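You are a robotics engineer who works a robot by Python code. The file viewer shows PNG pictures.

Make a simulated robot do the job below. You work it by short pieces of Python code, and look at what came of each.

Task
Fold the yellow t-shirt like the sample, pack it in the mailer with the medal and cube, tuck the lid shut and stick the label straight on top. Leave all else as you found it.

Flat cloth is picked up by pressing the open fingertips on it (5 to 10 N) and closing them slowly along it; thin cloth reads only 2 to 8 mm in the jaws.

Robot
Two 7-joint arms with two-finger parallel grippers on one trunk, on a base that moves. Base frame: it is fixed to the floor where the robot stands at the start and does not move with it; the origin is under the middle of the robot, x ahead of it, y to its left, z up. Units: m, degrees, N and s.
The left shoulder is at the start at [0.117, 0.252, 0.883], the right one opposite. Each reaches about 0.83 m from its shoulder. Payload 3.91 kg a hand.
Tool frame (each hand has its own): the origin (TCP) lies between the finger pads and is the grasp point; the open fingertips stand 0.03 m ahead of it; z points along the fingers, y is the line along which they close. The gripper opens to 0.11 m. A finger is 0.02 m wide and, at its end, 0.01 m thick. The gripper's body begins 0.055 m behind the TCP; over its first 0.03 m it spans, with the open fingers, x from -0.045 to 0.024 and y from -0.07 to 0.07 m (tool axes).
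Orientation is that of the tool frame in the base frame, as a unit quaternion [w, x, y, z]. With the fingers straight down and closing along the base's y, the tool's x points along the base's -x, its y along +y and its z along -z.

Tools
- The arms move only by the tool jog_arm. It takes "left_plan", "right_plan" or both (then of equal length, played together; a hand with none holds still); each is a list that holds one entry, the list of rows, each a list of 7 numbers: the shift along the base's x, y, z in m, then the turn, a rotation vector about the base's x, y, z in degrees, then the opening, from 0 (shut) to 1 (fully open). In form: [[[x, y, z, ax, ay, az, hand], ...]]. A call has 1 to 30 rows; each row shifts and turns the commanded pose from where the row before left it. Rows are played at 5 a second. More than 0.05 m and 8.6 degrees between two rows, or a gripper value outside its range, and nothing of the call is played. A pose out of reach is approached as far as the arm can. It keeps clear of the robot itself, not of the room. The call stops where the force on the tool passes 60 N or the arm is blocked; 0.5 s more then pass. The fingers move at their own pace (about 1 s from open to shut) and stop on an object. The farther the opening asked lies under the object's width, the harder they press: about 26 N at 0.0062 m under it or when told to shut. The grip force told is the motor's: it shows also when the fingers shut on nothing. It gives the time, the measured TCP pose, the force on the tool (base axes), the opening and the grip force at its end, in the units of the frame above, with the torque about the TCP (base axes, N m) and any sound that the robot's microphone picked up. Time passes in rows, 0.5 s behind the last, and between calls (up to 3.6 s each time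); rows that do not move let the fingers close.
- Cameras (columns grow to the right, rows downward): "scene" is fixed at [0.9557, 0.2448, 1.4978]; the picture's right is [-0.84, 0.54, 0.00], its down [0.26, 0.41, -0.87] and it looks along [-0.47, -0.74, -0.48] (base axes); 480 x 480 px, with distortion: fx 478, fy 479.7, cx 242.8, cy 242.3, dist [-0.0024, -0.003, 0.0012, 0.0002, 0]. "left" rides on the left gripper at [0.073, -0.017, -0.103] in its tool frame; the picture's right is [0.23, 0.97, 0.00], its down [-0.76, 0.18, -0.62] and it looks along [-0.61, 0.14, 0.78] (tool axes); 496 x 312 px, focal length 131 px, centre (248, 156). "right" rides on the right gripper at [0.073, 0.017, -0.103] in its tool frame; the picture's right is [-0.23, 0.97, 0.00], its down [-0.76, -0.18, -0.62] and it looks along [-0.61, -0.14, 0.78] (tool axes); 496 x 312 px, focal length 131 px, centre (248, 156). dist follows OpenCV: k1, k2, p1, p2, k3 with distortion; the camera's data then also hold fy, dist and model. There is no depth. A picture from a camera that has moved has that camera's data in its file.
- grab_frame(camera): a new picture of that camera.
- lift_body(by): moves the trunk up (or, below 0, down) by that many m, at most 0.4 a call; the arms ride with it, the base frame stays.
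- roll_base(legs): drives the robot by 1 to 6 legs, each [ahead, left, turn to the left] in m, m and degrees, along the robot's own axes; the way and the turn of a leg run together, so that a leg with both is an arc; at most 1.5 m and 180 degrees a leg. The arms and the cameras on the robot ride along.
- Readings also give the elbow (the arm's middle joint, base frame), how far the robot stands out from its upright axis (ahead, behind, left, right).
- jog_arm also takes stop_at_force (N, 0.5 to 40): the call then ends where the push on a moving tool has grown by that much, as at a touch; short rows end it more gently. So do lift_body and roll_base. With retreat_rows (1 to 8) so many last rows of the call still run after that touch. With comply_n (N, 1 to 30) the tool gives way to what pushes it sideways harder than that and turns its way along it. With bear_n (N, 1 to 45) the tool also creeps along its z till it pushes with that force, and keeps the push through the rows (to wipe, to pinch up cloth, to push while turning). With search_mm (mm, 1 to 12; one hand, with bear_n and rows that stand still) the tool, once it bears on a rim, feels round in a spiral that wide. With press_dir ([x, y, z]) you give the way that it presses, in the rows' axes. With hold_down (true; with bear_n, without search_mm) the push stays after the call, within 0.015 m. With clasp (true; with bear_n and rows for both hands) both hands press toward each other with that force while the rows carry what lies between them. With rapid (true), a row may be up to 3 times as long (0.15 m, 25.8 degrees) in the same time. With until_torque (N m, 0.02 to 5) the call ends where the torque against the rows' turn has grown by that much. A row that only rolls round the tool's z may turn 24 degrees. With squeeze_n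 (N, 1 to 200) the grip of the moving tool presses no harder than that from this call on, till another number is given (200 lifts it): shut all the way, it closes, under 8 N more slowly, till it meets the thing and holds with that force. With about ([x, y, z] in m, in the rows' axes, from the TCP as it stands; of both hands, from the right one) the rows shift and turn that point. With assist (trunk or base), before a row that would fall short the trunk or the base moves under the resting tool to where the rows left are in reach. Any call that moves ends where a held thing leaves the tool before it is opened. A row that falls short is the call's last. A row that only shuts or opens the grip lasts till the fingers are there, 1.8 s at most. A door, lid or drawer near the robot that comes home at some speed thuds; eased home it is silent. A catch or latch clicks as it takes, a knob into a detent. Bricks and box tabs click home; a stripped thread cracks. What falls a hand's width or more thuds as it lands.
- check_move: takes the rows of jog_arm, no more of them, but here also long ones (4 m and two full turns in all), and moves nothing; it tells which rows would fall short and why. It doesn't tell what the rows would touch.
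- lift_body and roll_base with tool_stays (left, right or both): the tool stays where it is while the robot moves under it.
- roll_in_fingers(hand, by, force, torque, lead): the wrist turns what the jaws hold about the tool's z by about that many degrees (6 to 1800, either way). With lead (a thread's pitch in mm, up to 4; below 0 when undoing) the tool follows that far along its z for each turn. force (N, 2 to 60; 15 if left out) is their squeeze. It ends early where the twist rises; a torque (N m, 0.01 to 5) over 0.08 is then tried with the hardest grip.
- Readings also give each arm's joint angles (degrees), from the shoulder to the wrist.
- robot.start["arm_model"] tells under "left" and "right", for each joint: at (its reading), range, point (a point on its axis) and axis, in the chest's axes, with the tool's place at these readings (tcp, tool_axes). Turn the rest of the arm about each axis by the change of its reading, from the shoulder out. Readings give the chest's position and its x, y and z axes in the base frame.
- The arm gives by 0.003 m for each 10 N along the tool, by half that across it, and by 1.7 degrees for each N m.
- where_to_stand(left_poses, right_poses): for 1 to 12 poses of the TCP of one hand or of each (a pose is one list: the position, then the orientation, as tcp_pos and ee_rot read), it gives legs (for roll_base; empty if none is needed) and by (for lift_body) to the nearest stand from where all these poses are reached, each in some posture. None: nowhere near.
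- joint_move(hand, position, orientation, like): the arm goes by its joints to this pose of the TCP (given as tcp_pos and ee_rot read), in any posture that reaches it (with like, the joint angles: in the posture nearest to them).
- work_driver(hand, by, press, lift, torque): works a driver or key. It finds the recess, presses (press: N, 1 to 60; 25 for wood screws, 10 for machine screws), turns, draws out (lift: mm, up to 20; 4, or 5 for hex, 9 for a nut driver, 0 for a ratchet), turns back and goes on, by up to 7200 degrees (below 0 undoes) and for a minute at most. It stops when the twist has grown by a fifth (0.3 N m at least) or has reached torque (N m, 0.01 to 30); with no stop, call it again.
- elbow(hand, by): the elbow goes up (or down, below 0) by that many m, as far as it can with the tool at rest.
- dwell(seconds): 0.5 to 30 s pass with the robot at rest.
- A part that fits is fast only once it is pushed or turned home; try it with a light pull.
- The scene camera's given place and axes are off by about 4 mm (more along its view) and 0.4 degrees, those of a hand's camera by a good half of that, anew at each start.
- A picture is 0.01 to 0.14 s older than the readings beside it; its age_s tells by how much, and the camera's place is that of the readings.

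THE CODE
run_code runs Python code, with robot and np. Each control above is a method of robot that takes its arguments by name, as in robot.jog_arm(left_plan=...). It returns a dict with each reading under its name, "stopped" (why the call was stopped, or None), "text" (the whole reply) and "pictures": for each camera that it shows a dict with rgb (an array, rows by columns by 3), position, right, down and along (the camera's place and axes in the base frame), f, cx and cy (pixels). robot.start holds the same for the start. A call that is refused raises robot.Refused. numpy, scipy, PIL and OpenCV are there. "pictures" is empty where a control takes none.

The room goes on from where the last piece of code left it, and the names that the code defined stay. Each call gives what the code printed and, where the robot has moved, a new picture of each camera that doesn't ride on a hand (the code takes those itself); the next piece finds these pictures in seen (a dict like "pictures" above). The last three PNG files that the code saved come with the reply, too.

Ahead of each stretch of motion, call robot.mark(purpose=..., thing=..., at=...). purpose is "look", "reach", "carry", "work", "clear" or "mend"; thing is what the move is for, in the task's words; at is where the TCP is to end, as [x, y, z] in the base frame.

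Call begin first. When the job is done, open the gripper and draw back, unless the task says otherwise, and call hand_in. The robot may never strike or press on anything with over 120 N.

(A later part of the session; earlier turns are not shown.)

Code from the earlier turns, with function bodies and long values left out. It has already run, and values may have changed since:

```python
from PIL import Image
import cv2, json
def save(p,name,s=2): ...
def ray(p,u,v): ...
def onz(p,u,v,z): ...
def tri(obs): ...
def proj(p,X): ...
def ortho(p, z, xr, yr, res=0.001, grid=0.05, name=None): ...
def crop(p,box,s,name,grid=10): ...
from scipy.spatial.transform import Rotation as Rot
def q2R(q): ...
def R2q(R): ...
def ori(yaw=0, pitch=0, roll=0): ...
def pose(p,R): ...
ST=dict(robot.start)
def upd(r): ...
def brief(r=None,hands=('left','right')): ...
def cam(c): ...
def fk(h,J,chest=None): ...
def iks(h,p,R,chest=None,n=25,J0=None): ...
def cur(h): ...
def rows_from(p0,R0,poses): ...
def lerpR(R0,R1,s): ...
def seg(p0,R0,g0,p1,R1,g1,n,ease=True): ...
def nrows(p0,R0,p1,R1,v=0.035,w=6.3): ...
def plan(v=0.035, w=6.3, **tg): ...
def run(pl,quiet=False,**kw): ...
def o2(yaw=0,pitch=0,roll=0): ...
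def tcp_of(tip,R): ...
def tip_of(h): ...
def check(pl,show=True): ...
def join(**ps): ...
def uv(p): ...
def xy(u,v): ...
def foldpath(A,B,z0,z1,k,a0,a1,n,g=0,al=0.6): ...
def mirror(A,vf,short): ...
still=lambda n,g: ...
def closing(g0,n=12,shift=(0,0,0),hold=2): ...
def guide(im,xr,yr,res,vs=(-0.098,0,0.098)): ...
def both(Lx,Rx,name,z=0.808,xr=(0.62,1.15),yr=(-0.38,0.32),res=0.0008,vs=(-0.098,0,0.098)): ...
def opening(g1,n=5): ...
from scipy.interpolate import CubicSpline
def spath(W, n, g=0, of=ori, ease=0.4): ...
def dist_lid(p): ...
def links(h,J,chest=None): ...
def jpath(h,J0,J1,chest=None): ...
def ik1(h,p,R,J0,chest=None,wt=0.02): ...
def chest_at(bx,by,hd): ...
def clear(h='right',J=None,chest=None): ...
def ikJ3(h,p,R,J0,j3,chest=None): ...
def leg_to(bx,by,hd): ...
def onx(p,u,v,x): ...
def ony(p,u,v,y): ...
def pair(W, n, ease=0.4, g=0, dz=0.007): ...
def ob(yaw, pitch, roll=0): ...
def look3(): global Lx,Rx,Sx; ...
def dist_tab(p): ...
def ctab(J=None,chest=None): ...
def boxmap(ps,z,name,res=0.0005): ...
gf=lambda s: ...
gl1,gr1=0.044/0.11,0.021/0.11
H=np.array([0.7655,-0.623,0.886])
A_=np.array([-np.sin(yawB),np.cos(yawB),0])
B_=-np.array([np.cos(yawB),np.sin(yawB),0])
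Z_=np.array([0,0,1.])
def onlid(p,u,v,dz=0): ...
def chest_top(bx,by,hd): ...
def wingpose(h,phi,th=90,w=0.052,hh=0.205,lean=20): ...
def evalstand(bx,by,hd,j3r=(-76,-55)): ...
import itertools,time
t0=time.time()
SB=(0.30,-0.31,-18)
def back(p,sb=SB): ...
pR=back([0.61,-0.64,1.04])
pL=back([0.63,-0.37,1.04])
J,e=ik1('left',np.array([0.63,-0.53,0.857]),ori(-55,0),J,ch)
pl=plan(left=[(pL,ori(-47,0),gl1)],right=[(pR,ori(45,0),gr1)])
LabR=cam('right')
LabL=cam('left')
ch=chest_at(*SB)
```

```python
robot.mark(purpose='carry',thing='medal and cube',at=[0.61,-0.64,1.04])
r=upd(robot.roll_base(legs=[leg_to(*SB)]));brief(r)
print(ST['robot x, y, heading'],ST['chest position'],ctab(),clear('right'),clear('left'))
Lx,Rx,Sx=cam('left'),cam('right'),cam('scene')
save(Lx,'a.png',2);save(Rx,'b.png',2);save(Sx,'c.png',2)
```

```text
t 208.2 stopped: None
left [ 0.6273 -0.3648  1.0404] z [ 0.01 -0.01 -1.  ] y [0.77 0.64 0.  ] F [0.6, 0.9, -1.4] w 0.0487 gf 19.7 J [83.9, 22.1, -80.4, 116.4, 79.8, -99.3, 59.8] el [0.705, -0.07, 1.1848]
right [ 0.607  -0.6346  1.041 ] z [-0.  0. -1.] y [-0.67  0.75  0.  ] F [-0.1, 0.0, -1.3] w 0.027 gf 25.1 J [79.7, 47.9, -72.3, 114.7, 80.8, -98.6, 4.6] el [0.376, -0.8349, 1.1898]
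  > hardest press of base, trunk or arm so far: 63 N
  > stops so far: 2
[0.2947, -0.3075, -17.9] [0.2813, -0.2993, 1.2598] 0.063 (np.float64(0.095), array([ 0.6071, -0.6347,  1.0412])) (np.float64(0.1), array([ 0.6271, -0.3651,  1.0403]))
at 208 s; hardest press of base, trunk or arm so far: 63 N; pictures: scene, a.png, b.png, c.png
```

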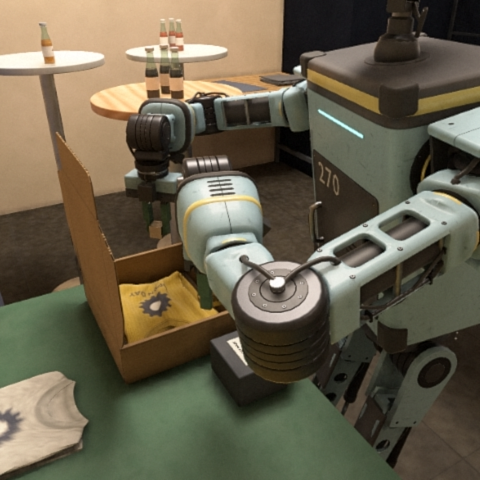

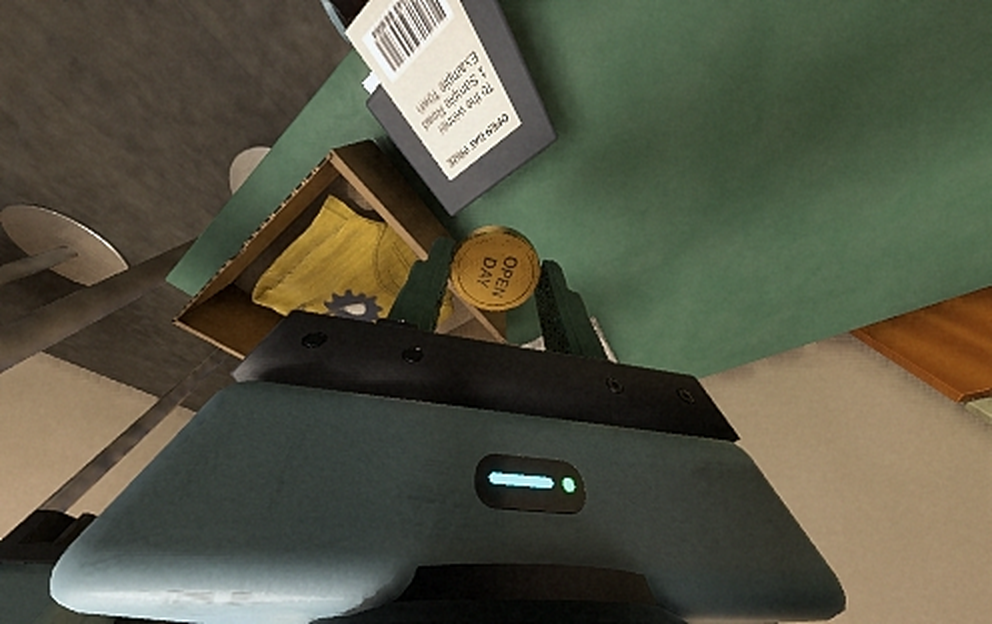

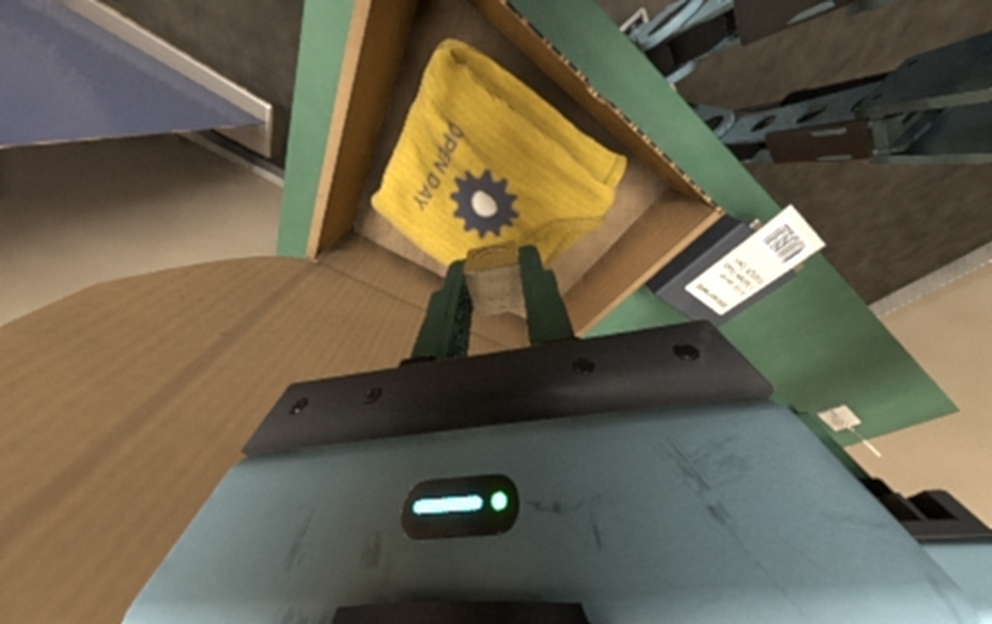

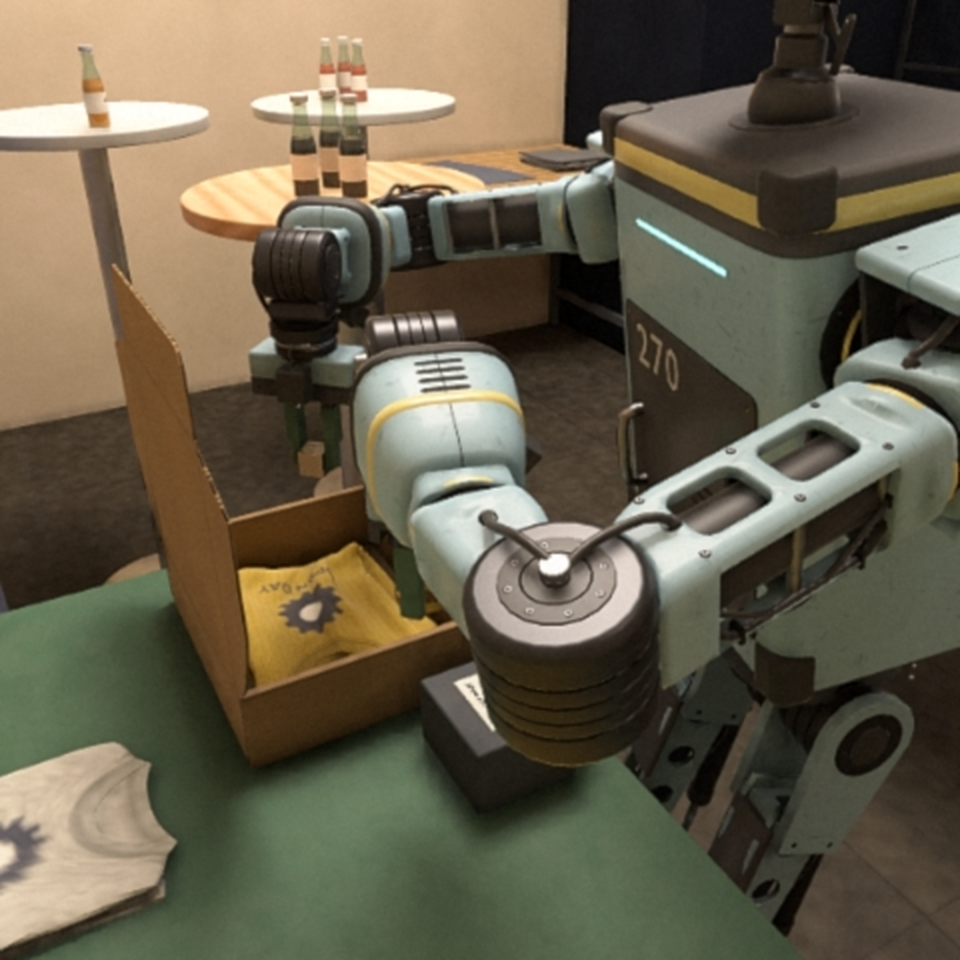

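```python
RxA,LxA=Rx,Lx
ortho(Rx,0.825,(0.46,0.80),(-0.82,-0.42),0.0005,0.05,'a.png')
WL=[[0.627,-0.365,1.01,-50,0],[0.625,-0.44,0.985,-55,0],[0.625,-0.515,0.93,-60,0],[0.625,-0.535,0.85,-62,0]]
WR=[[0.607,-0.635,1.011,42,0],[0.615,-0.67,0.975,50,0],[0.625,-0.69,0.92,58,0],[0.628,-0.693,0.851,62,0]]
pl=join(left=spath(WL,12,gl1),right=spath(WR,12,gr1));check(pl)
J=np.array(ST['right_joint angles']);JL=np.array(ST['left_joint angles'])
for (p,R,g),(p2,R2,g2) in list(zip(spath(WR,12,gr1),spath(WL,12,gl1)))[::2]+[((np.array([0.628,-0.693,0.857]),ori(62),0),(np.array([0.625,-0.535,0.857]),ori(-62),0))]:
    J,e=ikJ3('right',p,R,J,-72);JL,e2=ik1('left',p2,R2,JL);print(p.round(3),J.round(),e,ctab(J),clear('right',J)[0],'|',JL.round(),round(e2,2),clear('left',JL)[0])
```

```text
check 12 rows: every row is in reach
[ 0.608 -0.641  1.036] [ 79.  48. -72. 114.  80. -98.   2.] 0.0 0.06 0.092 | [ 84.  20. -81. 114.  80. -99.  59.] 0.0 0.095
[ 0.612 -0.658  1.02 ] [ 77.  50. -72. 112.  78. -96.  -5.] 0.0 0.056 0.085 | [ 84.  14. -82. 108.  78. -98.  56.] 0.0 0.085
[ 0.617 -0.675  0.996] [ 74.  50. -72. 109.  76. -94. -14.] 0.0 0.054 0.076 | [ 83.   7. -84.  98.  76. -96.  51.] 0.0 0.081
[ 0.623 -0.688  0.962] [ 70.  50. -72. 105.  72. -91. -23.] 0.0 0.057 0.066 | [ 81.  -1. -87.  85.  73. -92.  45.] 0.0 0.077
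[ 0.627 -0.692  0.925] [ 66.  49. -72. 101.  69. -88. -28.] 0.0 0.063 0.061 | [ 78.  -6. -90.  76.  71. -87.  39.] 0.0 0.074
[ 0.628 -0.693  0.893] [ 63.  47. -72.  98.  66. -85. -31.] 0.0 0.07 0.059 | [ 75.  -8. -92.  71.  68. -83.  36.] 0.0 0.074
[ 0.628 -0.693  0.857] [ 59.  45. -72.  94.  63. -81. -33.] 0.0 0.081 0.059 | [ 72.  -9. -95.  66.  67. -80.  34.] 0.0 0.073
at 208 s; hardest press of base, trunk or arm so far: 63 N; pictures: scene, a.png
```

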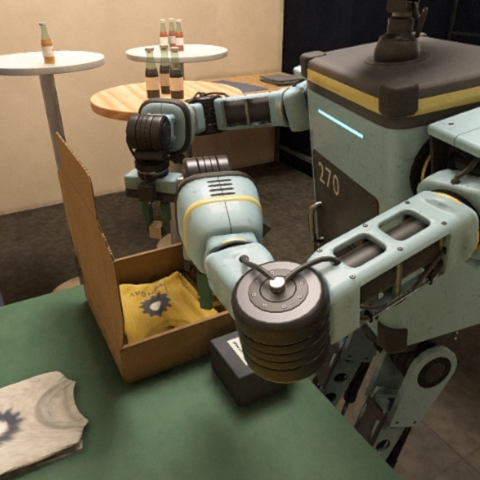

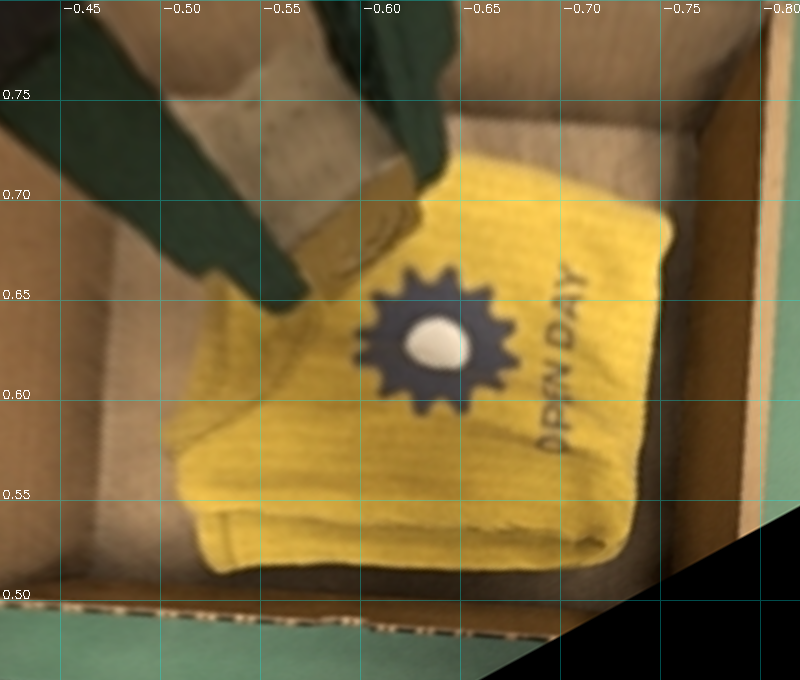

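```python
WL=[[0.627,-0.365,1.01,-50,0],[0.625,-0.45,0.985,-58,0],[0.625,-0.53,0.93,-68,0],[0.625,-0.553,0.848,-74,0]]
WR=[[0.607,-0.635,1.011,42,0],[0.618,-0.67,0.975,54,0],[0.630,-0.695,0.92,68,0],[0.635,-0.70,0.849,74,0]]
pl=join(left=spath(WL,12,gl1),right=spath(WR,12,gr1));assert check(pl)
robot.mark(purpose='carry',thing='medal and cube',at=[0.625,-0.553,0.856])
r=run(pl)
print(ctab())
pl=plan(v=0.006,left=[(cur('left')[0]*[1,1,0]+[0,0,0.855],None,None)],right=[(cur('right')[0]*[1,1,0]+[0,0,0.855],None,None)])
r=run(pl,stop_at_force=4)
look3()
```

```text
check 12 rows: every row is in reach
t 211.5 stopped: None
left [ 0.6257 -0.5545  0.878 ] z [-0.  0. -1.] y [ 0.96  0.27 -0.  ] F [0.3, 1.0, -1.1] w 0.0487 gf 19.8 J [74.1, -12.2, -93.6, 62.4, 68.7, -81.0, 20.9] el [0.6249, -0.2519, 1.127]
right [ 0.6353 -0.7016  0.8785] z [-0.  0. -1.] y [-0.96  0.28  0.  ] F [-0.1, -0.1, -1.1] w 0.027 gf 25.4 J [67.6, 46.9, -80.0, 94.3, 68.7, -79.4, -44.4] el [0.361, -0.8259, 1.1358]
  > left joints allow a turn about the tool's z of: [190.0, -160.0]
  > right joints allow a turn about the tool's z of: [250.0, -130.0]
  > hardest press of base, trunk or arm so far: 63 N
  > stops so far: 2
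0.068
t 212.9 stopped: None
left [ 0.6255 -0.5548  0.8548] z [-0.  0. -1.] y [ 0.96  0.27 -0.  ] F [0.5, 0.2, -1.3] w 0.0487 gf 20.3 J [71.9, -13.2, -94.5, 58.9, 67.5, -78.8, 19.3] el [0.6159, -0.255, 1.116]
right [ 0.6351 -0.7006  0.8549] z [-0.  0. -1.] y [-0.96  0.28  0.  ] F [0.2, 0.0, -0.5] w 0.027 gf 25.1 J [65.6, 45.6, -80.6, 91.8, 67.1, -76.9, -45.0] el [0.3629, -0.82, 1.1259]
  > left joints allow a turn about the tool's z of: [190.0, -160.0]
  > right joints allow a turn about the tool's z of: [280.0, -130.0]
  > hardest press of base, trunk or arm so far: 63 N
  > stops so far: 2
at 213 s; hardest press of base, trunk or arm so far: 63 N; pictures: scene, a.png, b.png, c.png
```

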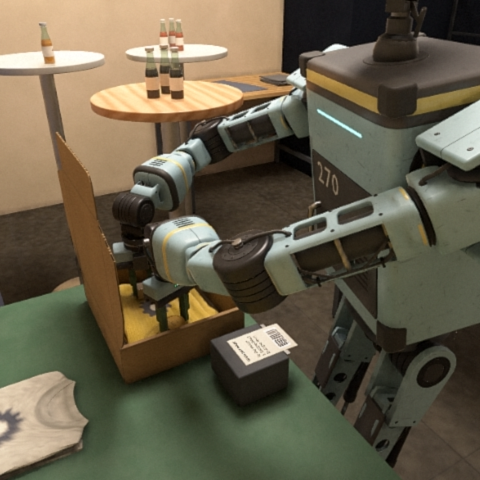

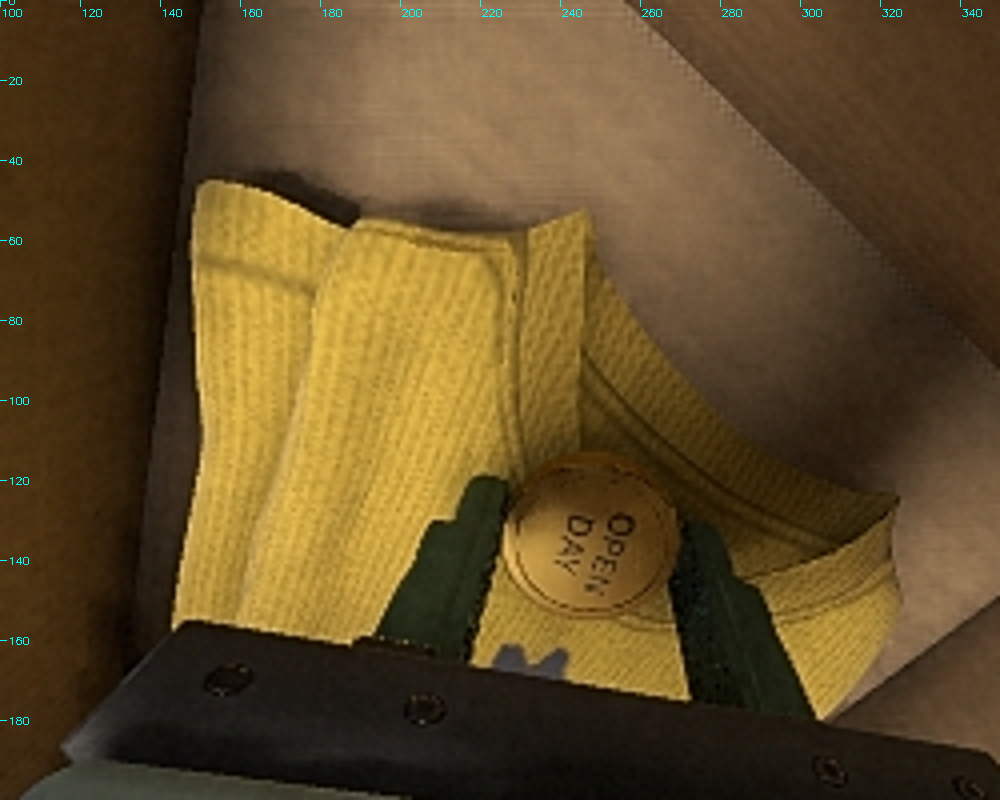

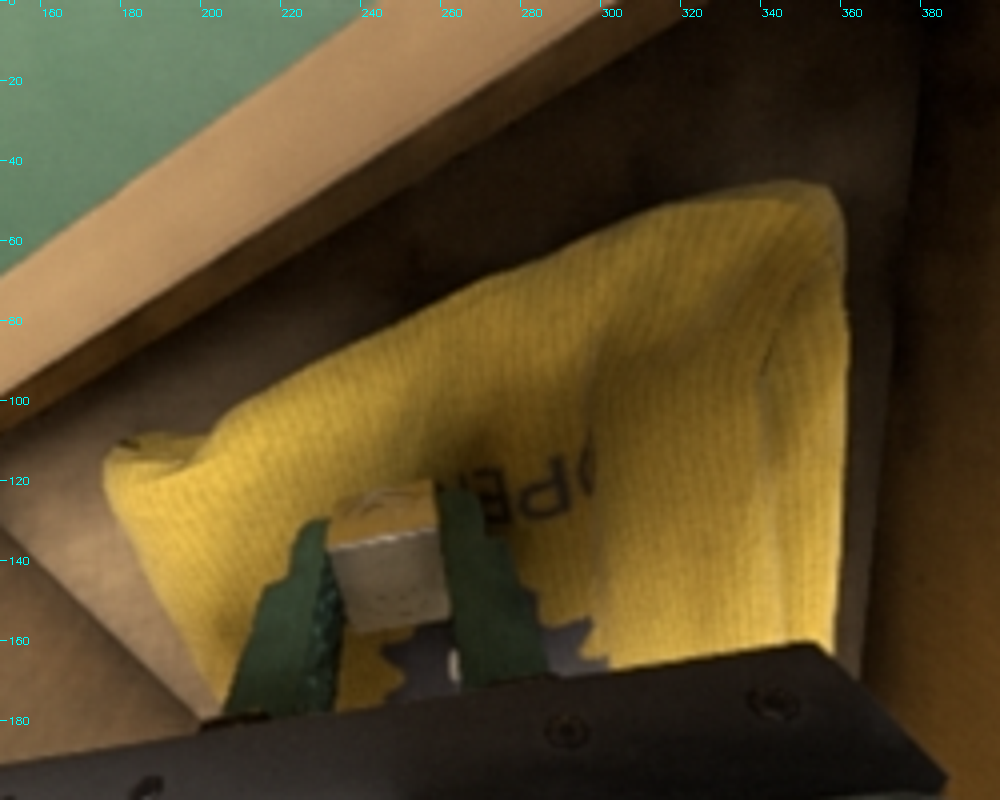

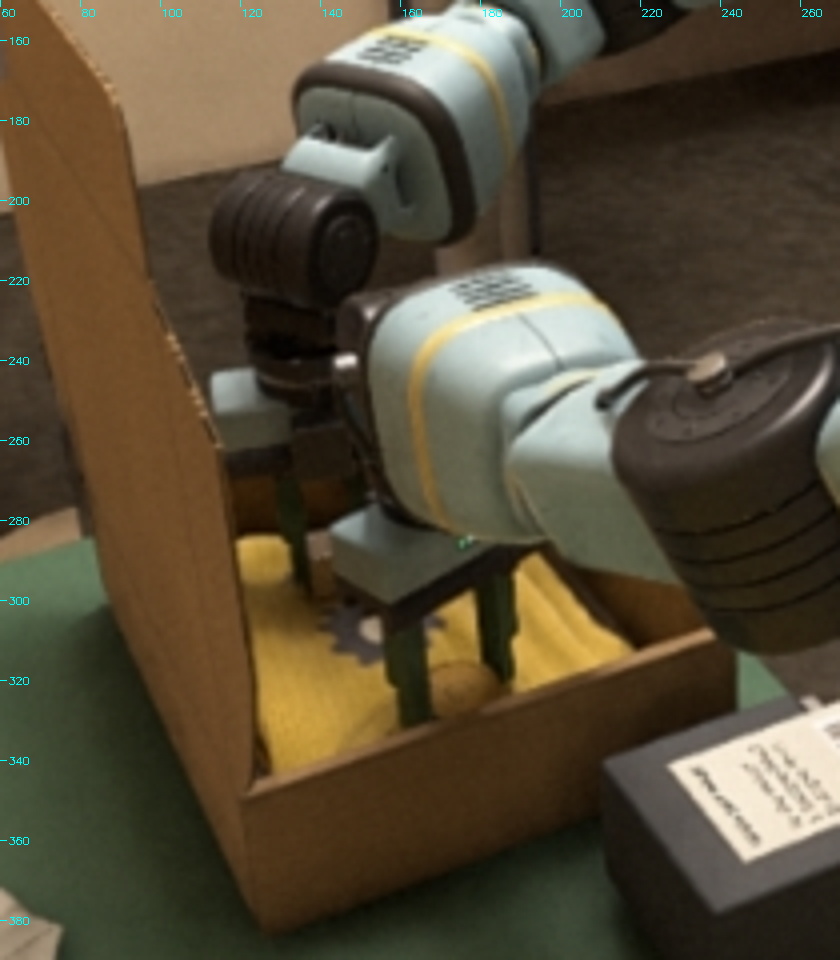

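```python
from scipy.spatial.transform import RotationSpline
def wpath(Ws,n,ease=0.4):
    # Ws: list of (tcp,R,grip), evenly spaced in time
    t=np.linspace(0,1,len(Ws));cs=CubicSpline(t,np.array([w[0] for w in Ws]),bc_type='natural');rs=RotationSpline(t,Rot.concatenate([w[1] for w in Ws]));out=[]
    for i in range(1,n+1):
        s=i/n;s=(1-ease)*s+ease*(0.5-0.5*np.cos(np.pi*s));out.append((cs(s),rs(s),float(np.interp(s,t,[w[2] for w in Ws]))))
    return out
def sim(h,ps,j3s=None,step=2):
    J0=np.array(ST[h+'_joint angles'])
    for j3 in (j3s or [None]):
        J=J0.copy();o=[]
        for p,R,g in ps[::-step][::-1]:
            if j3 is None: J,e=ik1(h,p,R,J)
            else:
                J2,e=ikJ3(h,p,R,J,j3)
                if e>0.1: J2,e=ikJ3(h,p,R,J0,j3)
                J=J2
            o.append((round(float(e),1),int(J[3]),int(J[5]))+((ctab(J),) if h=='right' else ()))
        print(h,j3,o)
def pre(pR,d): return pR[0]-d*pR[1].as_matrix()[:,2],pR[1]
for lean in(10,20):
  for h in('left','right'):
    p,R=pre(wingpose(h,0,lean=lean,hh=0.2),0.055);print(h,lean,p.round(3),R.as_matrix()[:,2].round(2),R.as_matrix()[:,0].round(2))
    sim(h,[(p,R,0),(*wingpose(h,0,lean=lean,hh=0.2),0)]+[(*wingpose(h,f,lean=lean,hh=0.2),0) for f in(30,60,90,120)],[-80] if h=='right' else None,1)
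```

```text
left 10 [ 0.778 -0.402  1.17 ] [-0.01 -0.17 -0.98] [ 0.06  0.98 -0.17]
left None [(0.0, 85, -99), (0.0, 85, -94), (0.0, 94, -96), (0.0, 94, -100), (0.0, 88, -105), (0.0, 75, -109)]
right 10 [ 0.753 -0.844  1.17 ] [ 0.01  0.17 -0.98] [-0.06 -0.98 -0.17]
right -80 [(0.0, 32, -103, 0.182), (0.0, 41, -98, 0.152), (0.0, 63, -92, 0.099), (0.0, 79, -89, 0.079), (0.0, 88, -89, 0.078), (0.0, 90, -93, 0.092)]
left 20 [ 0.779 -0.387  1.166] [-0.02 -0.34 -0.94] [ 0.05  0.94 -0.34]
left None [(0.0, 92, -91), (0.0, 91, -86), (0.0, 103, -90), (0.0, 104, -99), (0.0, 94, -110), (0.0, 76, -114)]
right 20 [ 0.752 -0.859  1.166] [ 0.02  0.34 -0.94] [-0.05 -0.94 -0.34]
right -80 [(0.8, 10, -106, 0.213), (0.0, 25, -101, 0.175), (0.0, 64, -87, 0.085), (0.0, 85, -78, 0.062), (0.0, 97, -79, 0.061), (0.0, 99, -89, 0.077)]
at 213 s; hardest press of base, trunk or arm so far: 63 N; pictures: none, as the robot has not moved
```

```python
g5=0.05/0.11
gL=0.064/0.11;gR=0.046/0.11
PL=pre(wingpose('left',0,lean=12,hh=0.203,w=0.055),0.055);PR=pre(wingpose('right',0,lean=12,hh=0.203,w=0.055),0.055)
WsL=[(*cur('left'),gL),(np.array([0.626,-0.55,0.95]),ori(-76,0),gL),(np.array([0.635,-0.49,1.08]),ori(-82,0,-4),g5),(np.array([0.68,-0.41,1.168]),ori(-90,0,-9),g5),(*PL,g5)]
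WsR=[(*cur('right'),gR),(np.array([0.635,-0.70,0.95]),ori(76,0),gR),(np.array([0.64,-0.725,1.09]),ori(80,0,0),g5),(np.array([0.675,-0.815,1.178]),ori(85,0,5),g5),(*PR,g5)]
psL,psR=wpath(WsL,18),wpath(WsR,18)
sim('right',psR,[-95,-80,-70]);sim('left',psL)
JR=np.array(ST['right_joint angles'])
for p,R,g in psR[8:]: 
    Rm=R.as_matrix();c=[p+Rm@np.array(a) for a in((-0.045,0.07,-0.055),(-0.045,-0.07,-0.055),(-0.045,0.07,-0.11),(-0.045,-0.07,-0.11),(0,0.035,0.03),(0,-0.035,0.03))]
    print(p.round(3),[round(dist_lid(x),3) for x in c])
check(join(left=psL,right=psR))
```

```text
right -95 [(0.0, 94, -72, 0.064), (0.0, 98, -75, 0.058), (0.0, 102, -80, 0.06), (0.0, 103, -86, 0.078), (0.0, 96, -92, 0.101), (0.0, 81, -96, 0.119), (0.0, 64, -99, 0.137), (0.0, 47, -99, 0.159), (0.0, 26, -101, 0.2)]
right -80 [(0.0, 94, -79, 0.067), (0.0, 98, -82, 0.06), (0.0, 102, -87, 0.052), (0.0, 103, -93, 0.057), (0.0, 96, -99, 0.076), (0.0, 81, -103, 0.095), (0.0, 64, -104, 0.117), (0.0, 47, -104, 0.146), (0.0, 26, -104, 0.195)]
right -70 [(0.0, 94, -84, 0.076), (0.0, 98, -87, 0.066), (0.0, 102, -92, 0.057), (0.0, 103, -99, 0.052), (0.0, 96, -104, 0.064), (0.0, 81, -107, 0.083), (0.0, 64, -109, 0.108), (0.0, 47, -108, 0.141), (0.0, 26, -106, 0.193)]
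left None [(0.0, 62, -81), (0.0, 66, -85), (0.0, 75, -90), (0.0, 87, -94), (0.0, 98, -98), (0.0, 103, -101), (0.0, 100, -101), (0.0, 94, -100), (0.0, 87, -99)]
[ 0.64  -0.725  1.09 ] [np.float64(0.184), np.float64(0.044), np.float64(0.184), np.float64(0.044), np.float64(0.154), np.float64(0.085)]
[ 0.645 -0.747  1.123] [np.float64(0.178), np.float64(0.039), np.float64(0.179), np.float64(0.041), np.float64(0.148), np.float64(0.078)]
[ 0.653 -0.773  1.15 ] [np.float64(0.17), np.float64(0.03), np.float64(0.175), np.float64(0.051), np.float64(0.138), np.float64(0.068)]
[ 0.664 -0.798  1.169] [np.float64(0.159), np.float64(0.02), np.float64(0.17), np.float64(0.063), np.float64(0.127), np.float64(0.057)]
[ 0.678 -0.818  1.18 ] [np.float64(0.146), np.float64(0.019), np.float64(0.162), np.float64(0.073), np.float64(0.113), np.float64(0.046)]
[ 0.693 -0.831  1.184] [np.float64(0.132), np.float64(0.029), np.float64(0.152), np.float64(0.081), np.float64(0.098), np.float64(0.034)]
[ 0.71  -0.839  1.183] [np.float64(0.117), np.float64(0.042), np.float64(0.14), np.float64(0.088), np.float64(0.082), np.float64(0.025)]
[ 0.725 -0.845  1.18 ] [np.float64(0.103), np.float64(0.055), np.float64(0.128), np.float64(0.094), np.float64(0.066), np.float64(0.022)]
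[ 0.74  -0.848  1.176] [np.float64(0.09), np.float64(0.068), np.float64(0.117), np.float64(0.101), np.float64(0.051), np.float64(0.028)]
[ 0.752 -0.85   1.172] [np.float64(0.079), np.float64(0.079), np.float64(0.108), np.float64(0.108), np.float64(0.037), np.float64(0.037)]
check 18 rows: every row is in reach
at 213 s; hardest press of base, trunk or arm so far: 63 N; pictures: scene
```

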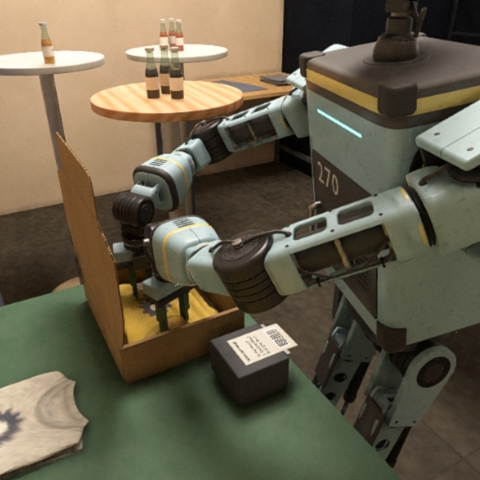

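```python
WsR[2]=(np.array([0.633,-0.725,1.09]),ori(80,0,0),g5);WsR[3]=(np.array([0.665,-0.818,1.178]),ori(85,0,5),g5)
psL,psR=wpath(WsL,18),wpath(WsR,18)
pl=join(left=psL,right=psR);assert check(pl)
pl={'left':still(2,gL)+pl['left'],'right':still(2,gR)+pl['right']}
robot.mark(purpose='clear',thing='medal and cube',at=[0.635,-0.70,0.95])
r=run({h:pl[h][:8] for h in pl},quiet=True)
In1=(cam('left'),cam('right'))
if not r['stopped']:
    robot.mark(purpose='reach',thing="the lid's side wings",at=[float(x) for x in PR[0]])
    r=run({h:pl[h][8:] for h in pl})
print(ctab(),ST['chest position'])
Lx,Rx,Sx=cam('left'),cam('right'),cam('scene')
save(Lx,'a.png',2);save(Rx,'b.png',2);save(In1[1],'c.png',2)
```

```text
check 18 rows: every row is in reach
t 218.3 stopped: None
left [ 0.779  -0.3959  1.1725] z [-0.01 -0.21 -0.98] y [ 1.   -0.06  0.  ] F [0.1, 0.7, 0.3] w 0.0496 gf 0.1 J [94.4, 21.3, -67.6, 86.8, 87.7, -99.2, -10.5] el [0.712, -0.076, 1.251]
right [ 0.7521 -0.8506  1.1724] z [ 0.01  0.21 -0.98] y [-1.    0.06 -0.  ] F [-0.3, -0.1, 0.1] w 0.049 gf 0.1 J [103.2, 26.8, -72.7, 25.9, 86.1, -106.1, -103.7] el [0.4759, -0.7599, 1.2968]
  > left joints allow a turn about the tool's z of: [160.0, -180.0]
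  > right joints allow a turn about the tool's z of: [270.0, -70.0]
  > hardest press of base, trunk or arm so far: 63 N
  > stops so far: 2
0.194 [0.2812, -0.3007, 1.2604]
at 218 s; hardest press of base, trunk or arm so far: 63 N; pictures: scene, a.png, b.png, c.png
```

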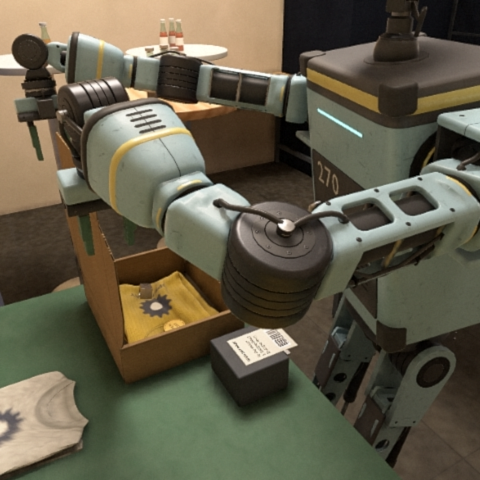

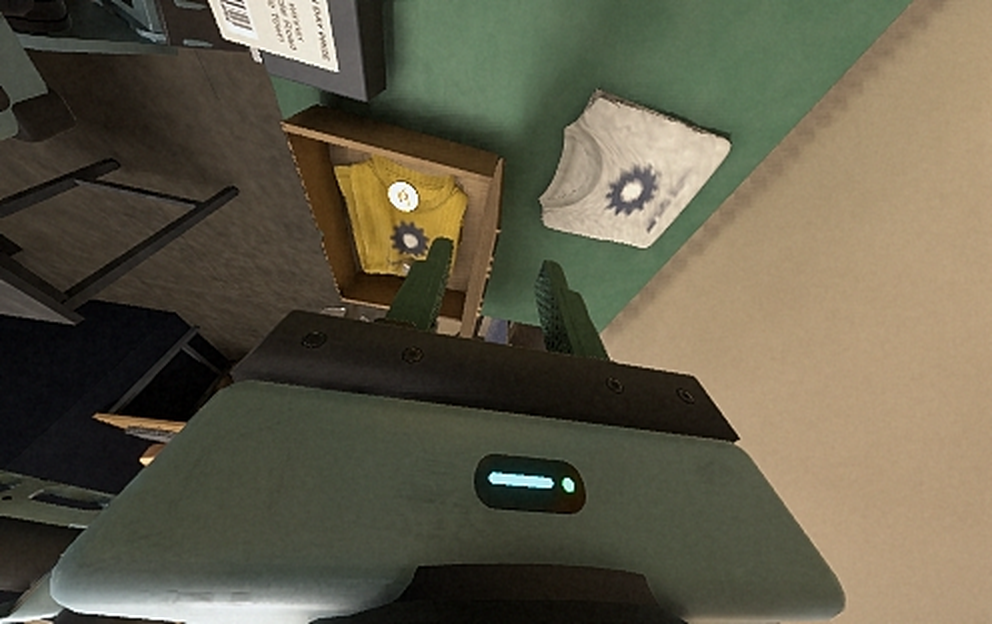

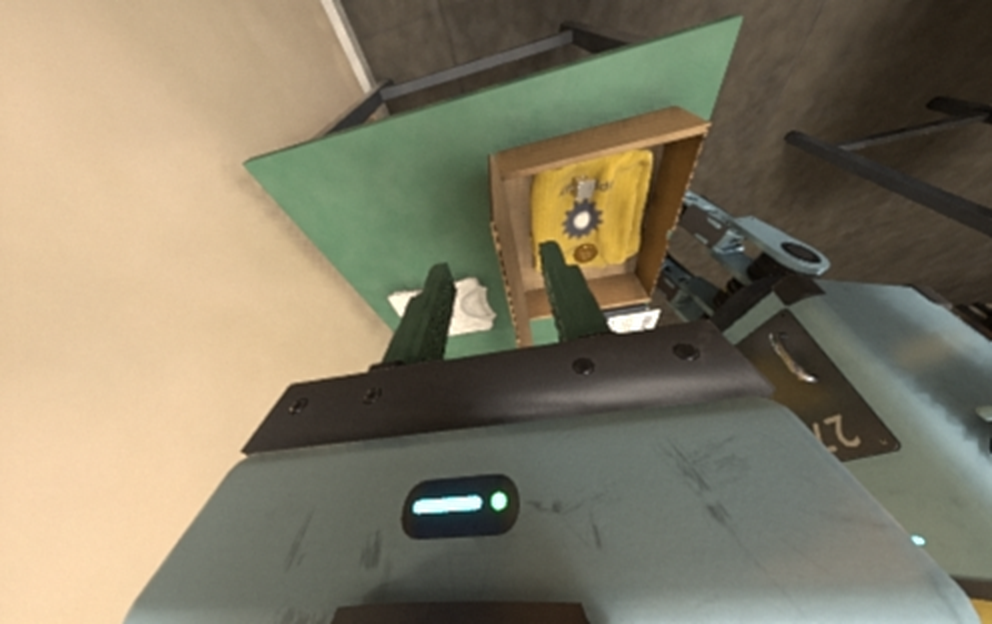

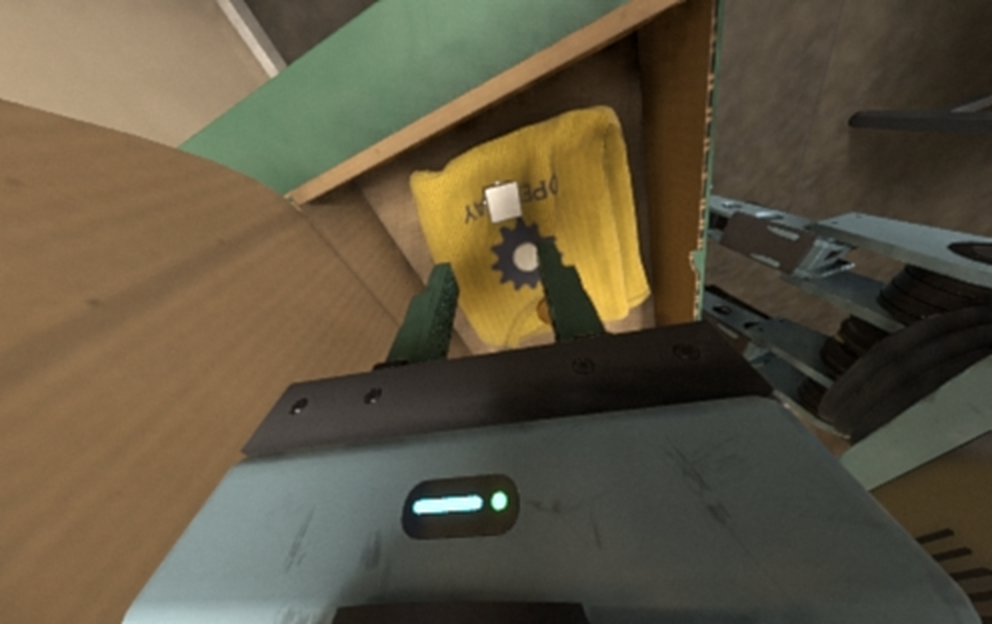

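```python
def lidmodel(th=90,phl=0,phr=0,psi=0,Hh=None):
    Hh=H if Hh is None else Hh
    Lg=np.cos(np.radians(th))*B_+np.sin(np.radians(th))*Z_;N=np.sin(np.radians(th))*B_-np.cos(np.radians(th))*Z_
    out=[[Hh+a*A_+h*Lg for a,h in((0.155,0),(0.155,0.26),(-0.155,0.26),(-0.155,0),(0.155,0))]]
    for s,ph in((1,phl),(-1,phr)):
        Wd=np.cos(np.radians(ph))*s*A_+np.sin(np.radians(ph))*N
        out.append([Hh+s*0.155*A_+h*Lg+w*Wd for h,w in((0,0),(0.025,0.036),(0.06,0.058),(0.12,0.078),(0.226,0.078),(0.25,0))])
    Fd=np.cos(np.radians(psi))*Lg+np.sin(np.radians(psi))*N
    out.append([Hh+0.26*Lg+a*A_+d*Fd for a,d in((0.15,0),(0.15,0.078),(-0.15,0.078),(-0.15,0))])
    return out
def overlay(p,polys,box,s,name,grid=20):
    crop(p,box,s,name,grid);im=np.array(Image.open(name))
    for P in polys:
        for a,b in zip(P[:-1],P[1:]):
            X=a+(b-a)*np.linspace(0,1,14)[:,None];uv,d=proj(p,X)
            for (u,v),z in zip(uv,d):
                if z>0.01 and abs(u)<2000 and abs(v)<2000: cv2.circle(im,(int((u-box[0])*s),int((v-box[1])*s)),1,(255,0,255),-1)
    Image.fromarray(im).save(name)
overlay(Lx,lidmodel(),(190,60,310,180),8,'a.png',10);overlay(Rx,lidmodel(),(190,60,310,180),8,'b.png',10);overlay(Sx,lidmodel(),(0,80,200,380),3,'c.png')
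```

```text
at 218 s; hardest press of base, trunk or arm so far: 63 N; pictures: a.png, b.png, c.png
```

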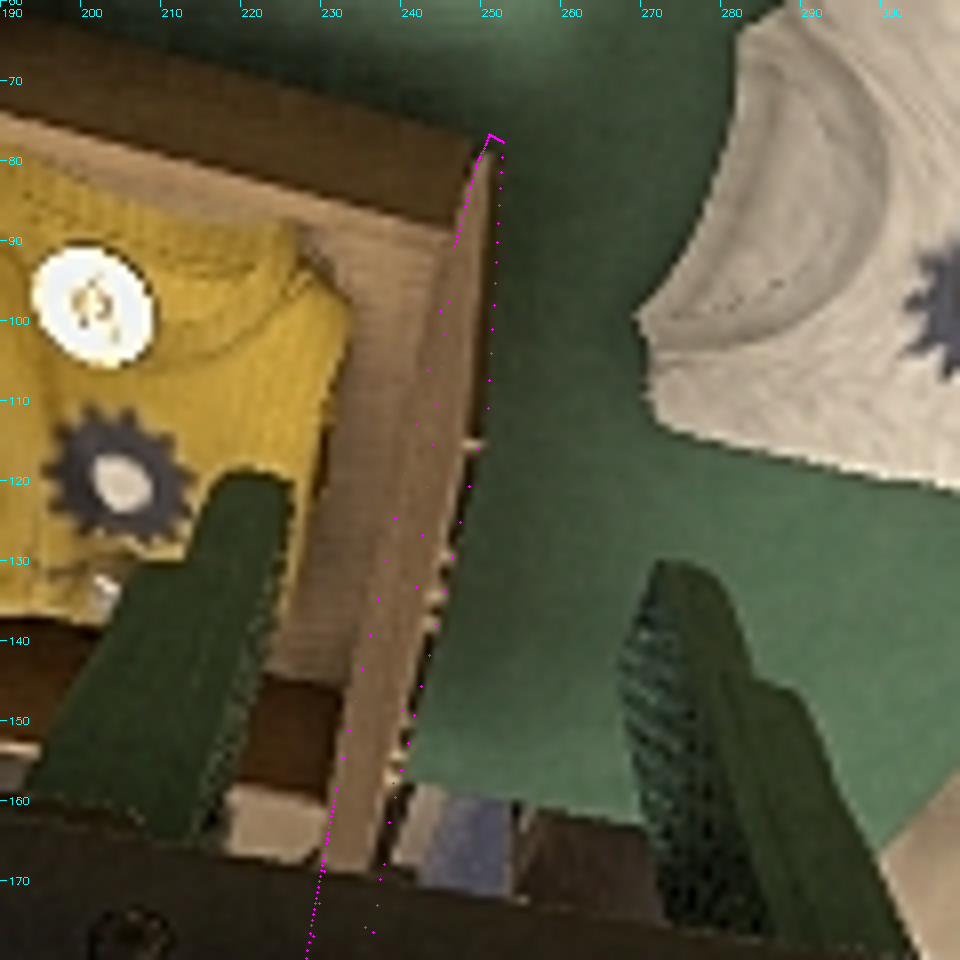

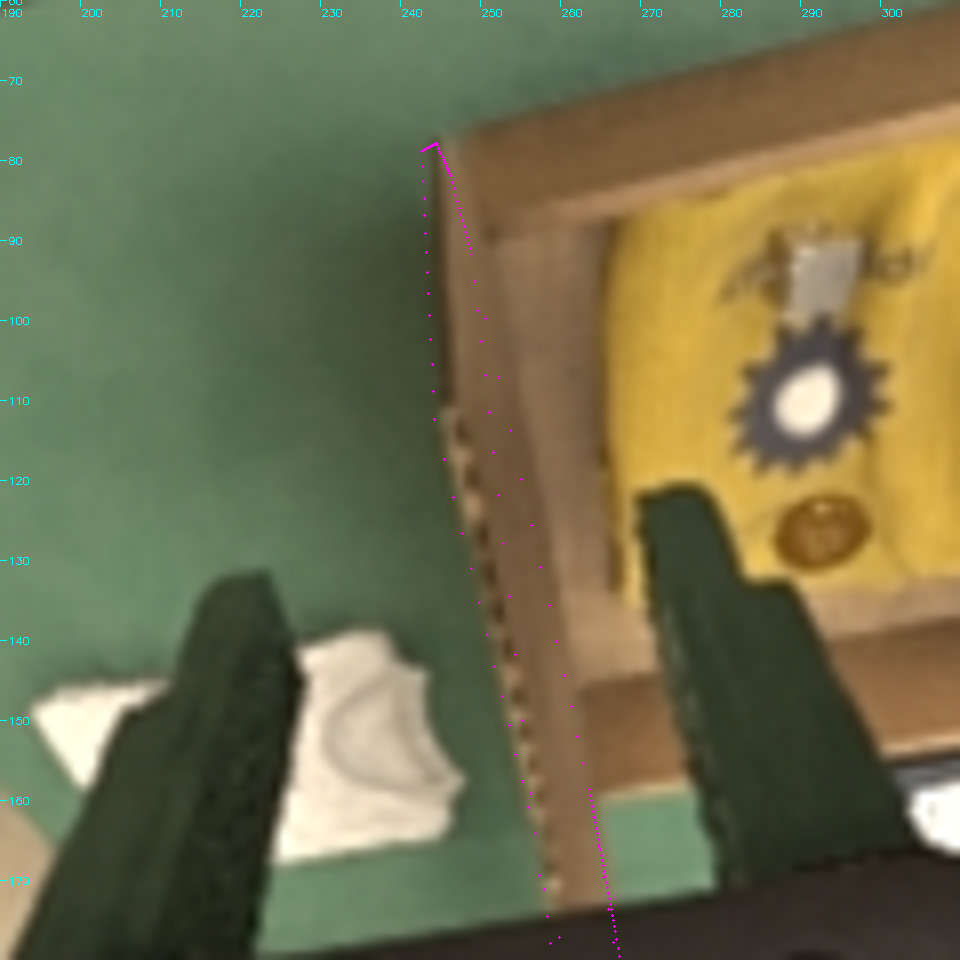

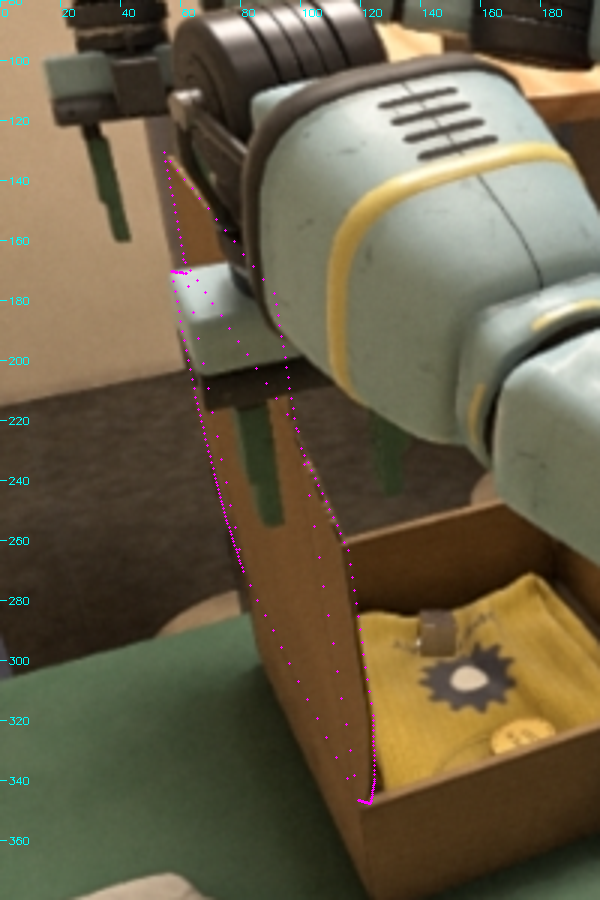

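```python
WP=lambda h,f,th=90,lean=12,hh=0.205,w=0.055: wingpose(h,f,th=th,lean=lean,hh=hh,w=w)
g2=0.02/0.11
pL_,RL_=WP('left',0);pR_,RR_=WP('right',0)
pL_=pL_+0.001*B_;pR_=pR_+0.002*B_
pl=plan(v=0.016,left=[(pL_,RL_,g2)],right=[(pR_,RR_,g2)])
robot.mark(purpose='reach',thing="the lid's side wings",at=[float(x) for x in pR_])
r=run(pl,quiet=True);F0={h:(np.array(ST[h+'_wrist_force']),np.array(ST[h+'_torque'])) for h in('left','right')}
print(F0)
r=run({'left':still(2,0),'right':still(2,0)},squeeze_n=15)
print(ST['left_torque'],ST['right_torque'])
Lx,Rx,Sx=cam('left'),cam('right'),cam('scene')
overlay(Lx,lidmodel(),(130,20,370,200),4,'a.png',10);overlay(Rx,lidmodel(),(130,20,370,200),4,'b.png',10)
```

```text
{'left': (array([0.2, 0. , 0.1]), array([-0.02,  0.02, -0.02])), 'right': (array([-0.1,  0. ,  0.1]), array([-0.01, -0.02,  0.  ]))}
t 221.2 stopped: None
left [ 0.777  -0.4066  1.12  ] z [-0.01 -0.21 -0.98] y [ 1.   -0.05  0.  ] F [0.2, 0.5, -0.1] w 0.0025 gf 15.4 J [90.7, 21.2, -71.1, 88.1, 84.3, -94.1, -10.1] el [0.7109, -0.077, 1.2258]
right [ 0.7517 -0.8384  1.1203] z [ 0.01  0.21 -0.98] y [-1.    0.06  0.  ] F [0.2, -0.1, 0.1] w 0.0025 gf 15.8 J [96.5, 31.7, -70.7, 38.5, 86.7, -102.3, -97.1] el [0.4601, -0.782, 1.259]
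  > left joints allow a turn about the tool's z of: [160.0, -190.0]
  > right joints allow a turn about the tool's z of: [270.0, -70.0]
  > hardest press of base, trunk or arm so far: 63 N
  > stops so far: 2
[-0.07, -0.02, -0.01] [0.03, 0.01, 0.01]
at 221 s; hardest press of base, trunk or arm so far: 63 N; pictures: scene, a.png, b.png
```

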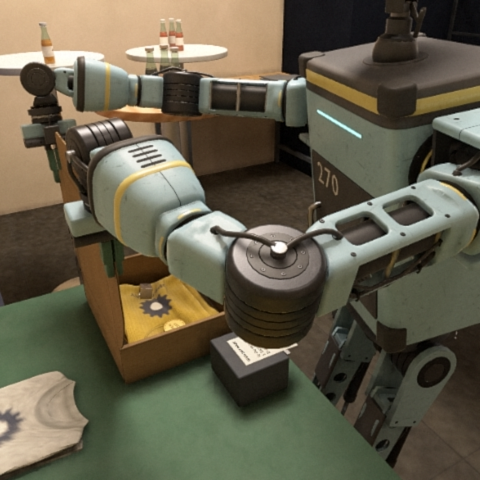

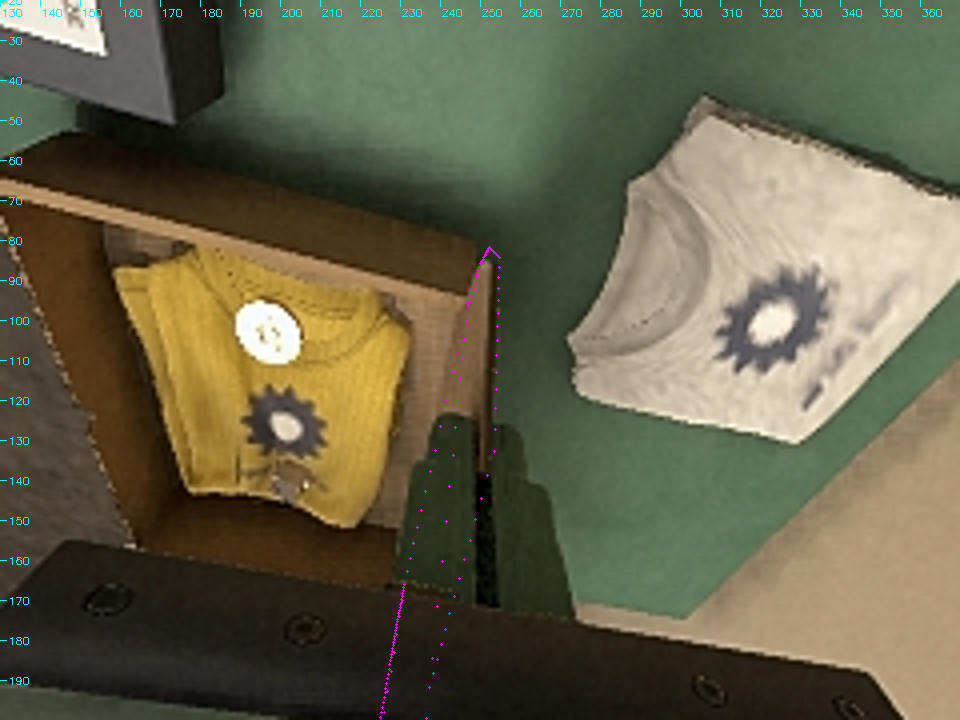

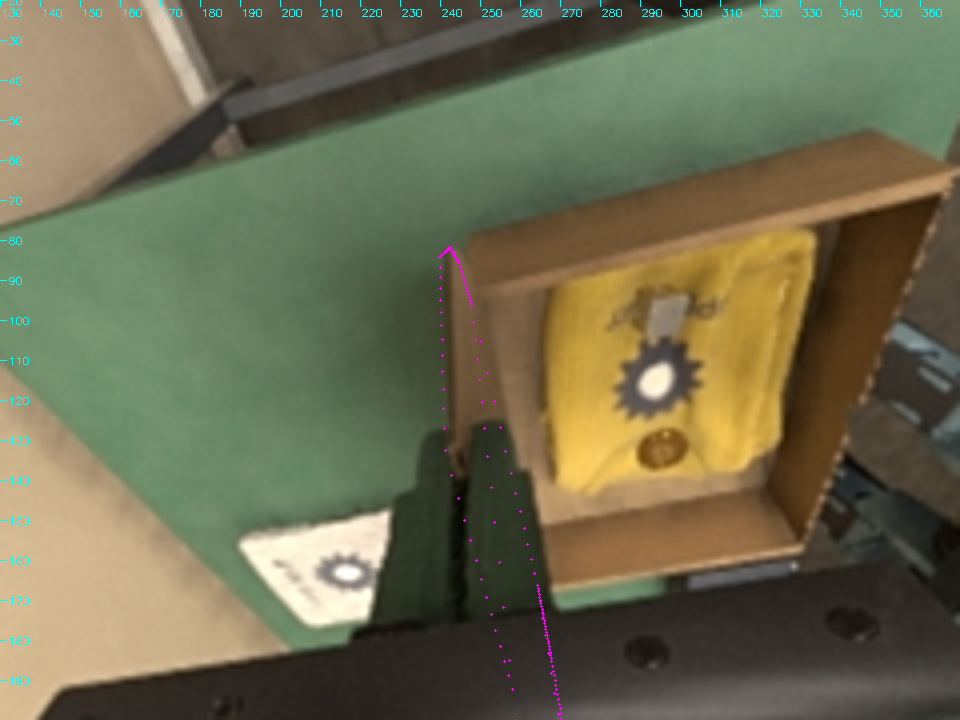

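```python
G0={h:cur(h) for h in('left','right')}
OFF={'left':0.001*B_,'right':0.002*B_}
def rotabout(pR,pt,ax,deg):
    Q=Rot.from_rotvec(np.array(ax)*np.radians(deg));return pt+Q.apply(pR[0]-pt),Q*pR[1]
def wingheld(h,phi,th=90,da=0.155):
    s=1 if h=='left' else -1
    ax=np.cross(s*A_,B_)
    q=rotabout(G0[h],H+OFF[h]+s*da*A_,ax,phi)
    return rotabout(q,H+OFF[h],np.cross(Z_,B_),90-th)
def easev(a,b,n,e=0.4):
    s=np.arange(1,n+1)/n;s=(1-e)*s+e*(0.5-0.5*np.cos(np.pi*s));return a+(b-a)*s
ps={h:[(*wingheld(h,f),0) for f in easev(0,55,9)] for h in G0}
sim('right',[(*wingheld('right',f),0) for f in range(0,121,15)],[-70],1)
pl=join(**ps);assert check(pl)
robot.mark(purpose='work',thing="the lid's side wings",at=[float(x) for x in wingheld('right',110)[0]])
r=run(pl)
print(ST['left_torque'],ST['right_torque'],ctab())
Lx,Rx,Sx=cam('left'),cam('right'),cam('scene')
overlay(Lx,lidmodel(90,55,55),(110,20,390,200),3,'a.png',20);overlay(Rx,lidmodel(90,55,55),(110,20,390,200),3,'b.png',20);overlay(Sx,lidmodel(90,55,55),(0,80,270,390),3,'c.png')
```

```text
right -70 [(0.0, 38, -102, 0.153), (0.0, 52, -99, 0.114), (0.0, 64, -96, 0.089), (0.0, 73, -93, 0.073), (0.0, 81, -91, 0.065), (0.0, 87, -91, 0.062), (0.0, 91, -92, 0.063), (0.0, 93, -95, 0.068), (0.0, 93, -98, 0.078)]
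check 9 rows: every row is in reach
t 223.5 stopped: None
left [ 0.7241 -0.4304  1.1197] z [ 0.17 -0.13 -0.98] y [ 0.62  0.78 -0.  ] F [-0.5, -3.1, 0.0] w 0.0028 gf 15.8 J [90.7, 16.0, -73.3, 98.5, 74.3, -99.1, 57.9] el [0.709, -0.1071, 1.2251]
right [ 0.7023 -0.8094  1.1214] z [ 0.17  0.11 -0.98] y [-0.53  0.85  0.  ] F [-0.4, 1.3, 3.1] w 0.0028 gf 16.3 J [91.3, 50.8, -70.8, 79.1, 87.8, -92.3, -22.5] el [0.369, -0.8469, 1.2411]
  > left joints allow a turn about the tool's z of: [230.0, -120.0]
  > right joints allow a turn about the tool's z of: [190.0, -150.0]
  > hardest press of base, trunk or arm so far: 63 N
  > stops so far: 2
[-0.02, 0.14, -0.26] [0.02, 0.15, 0.3] 0.069
at 223 s; hardest press of base, trunk or arm so far: 63 N; pictures: scene, a.png, b.png, c.png
```

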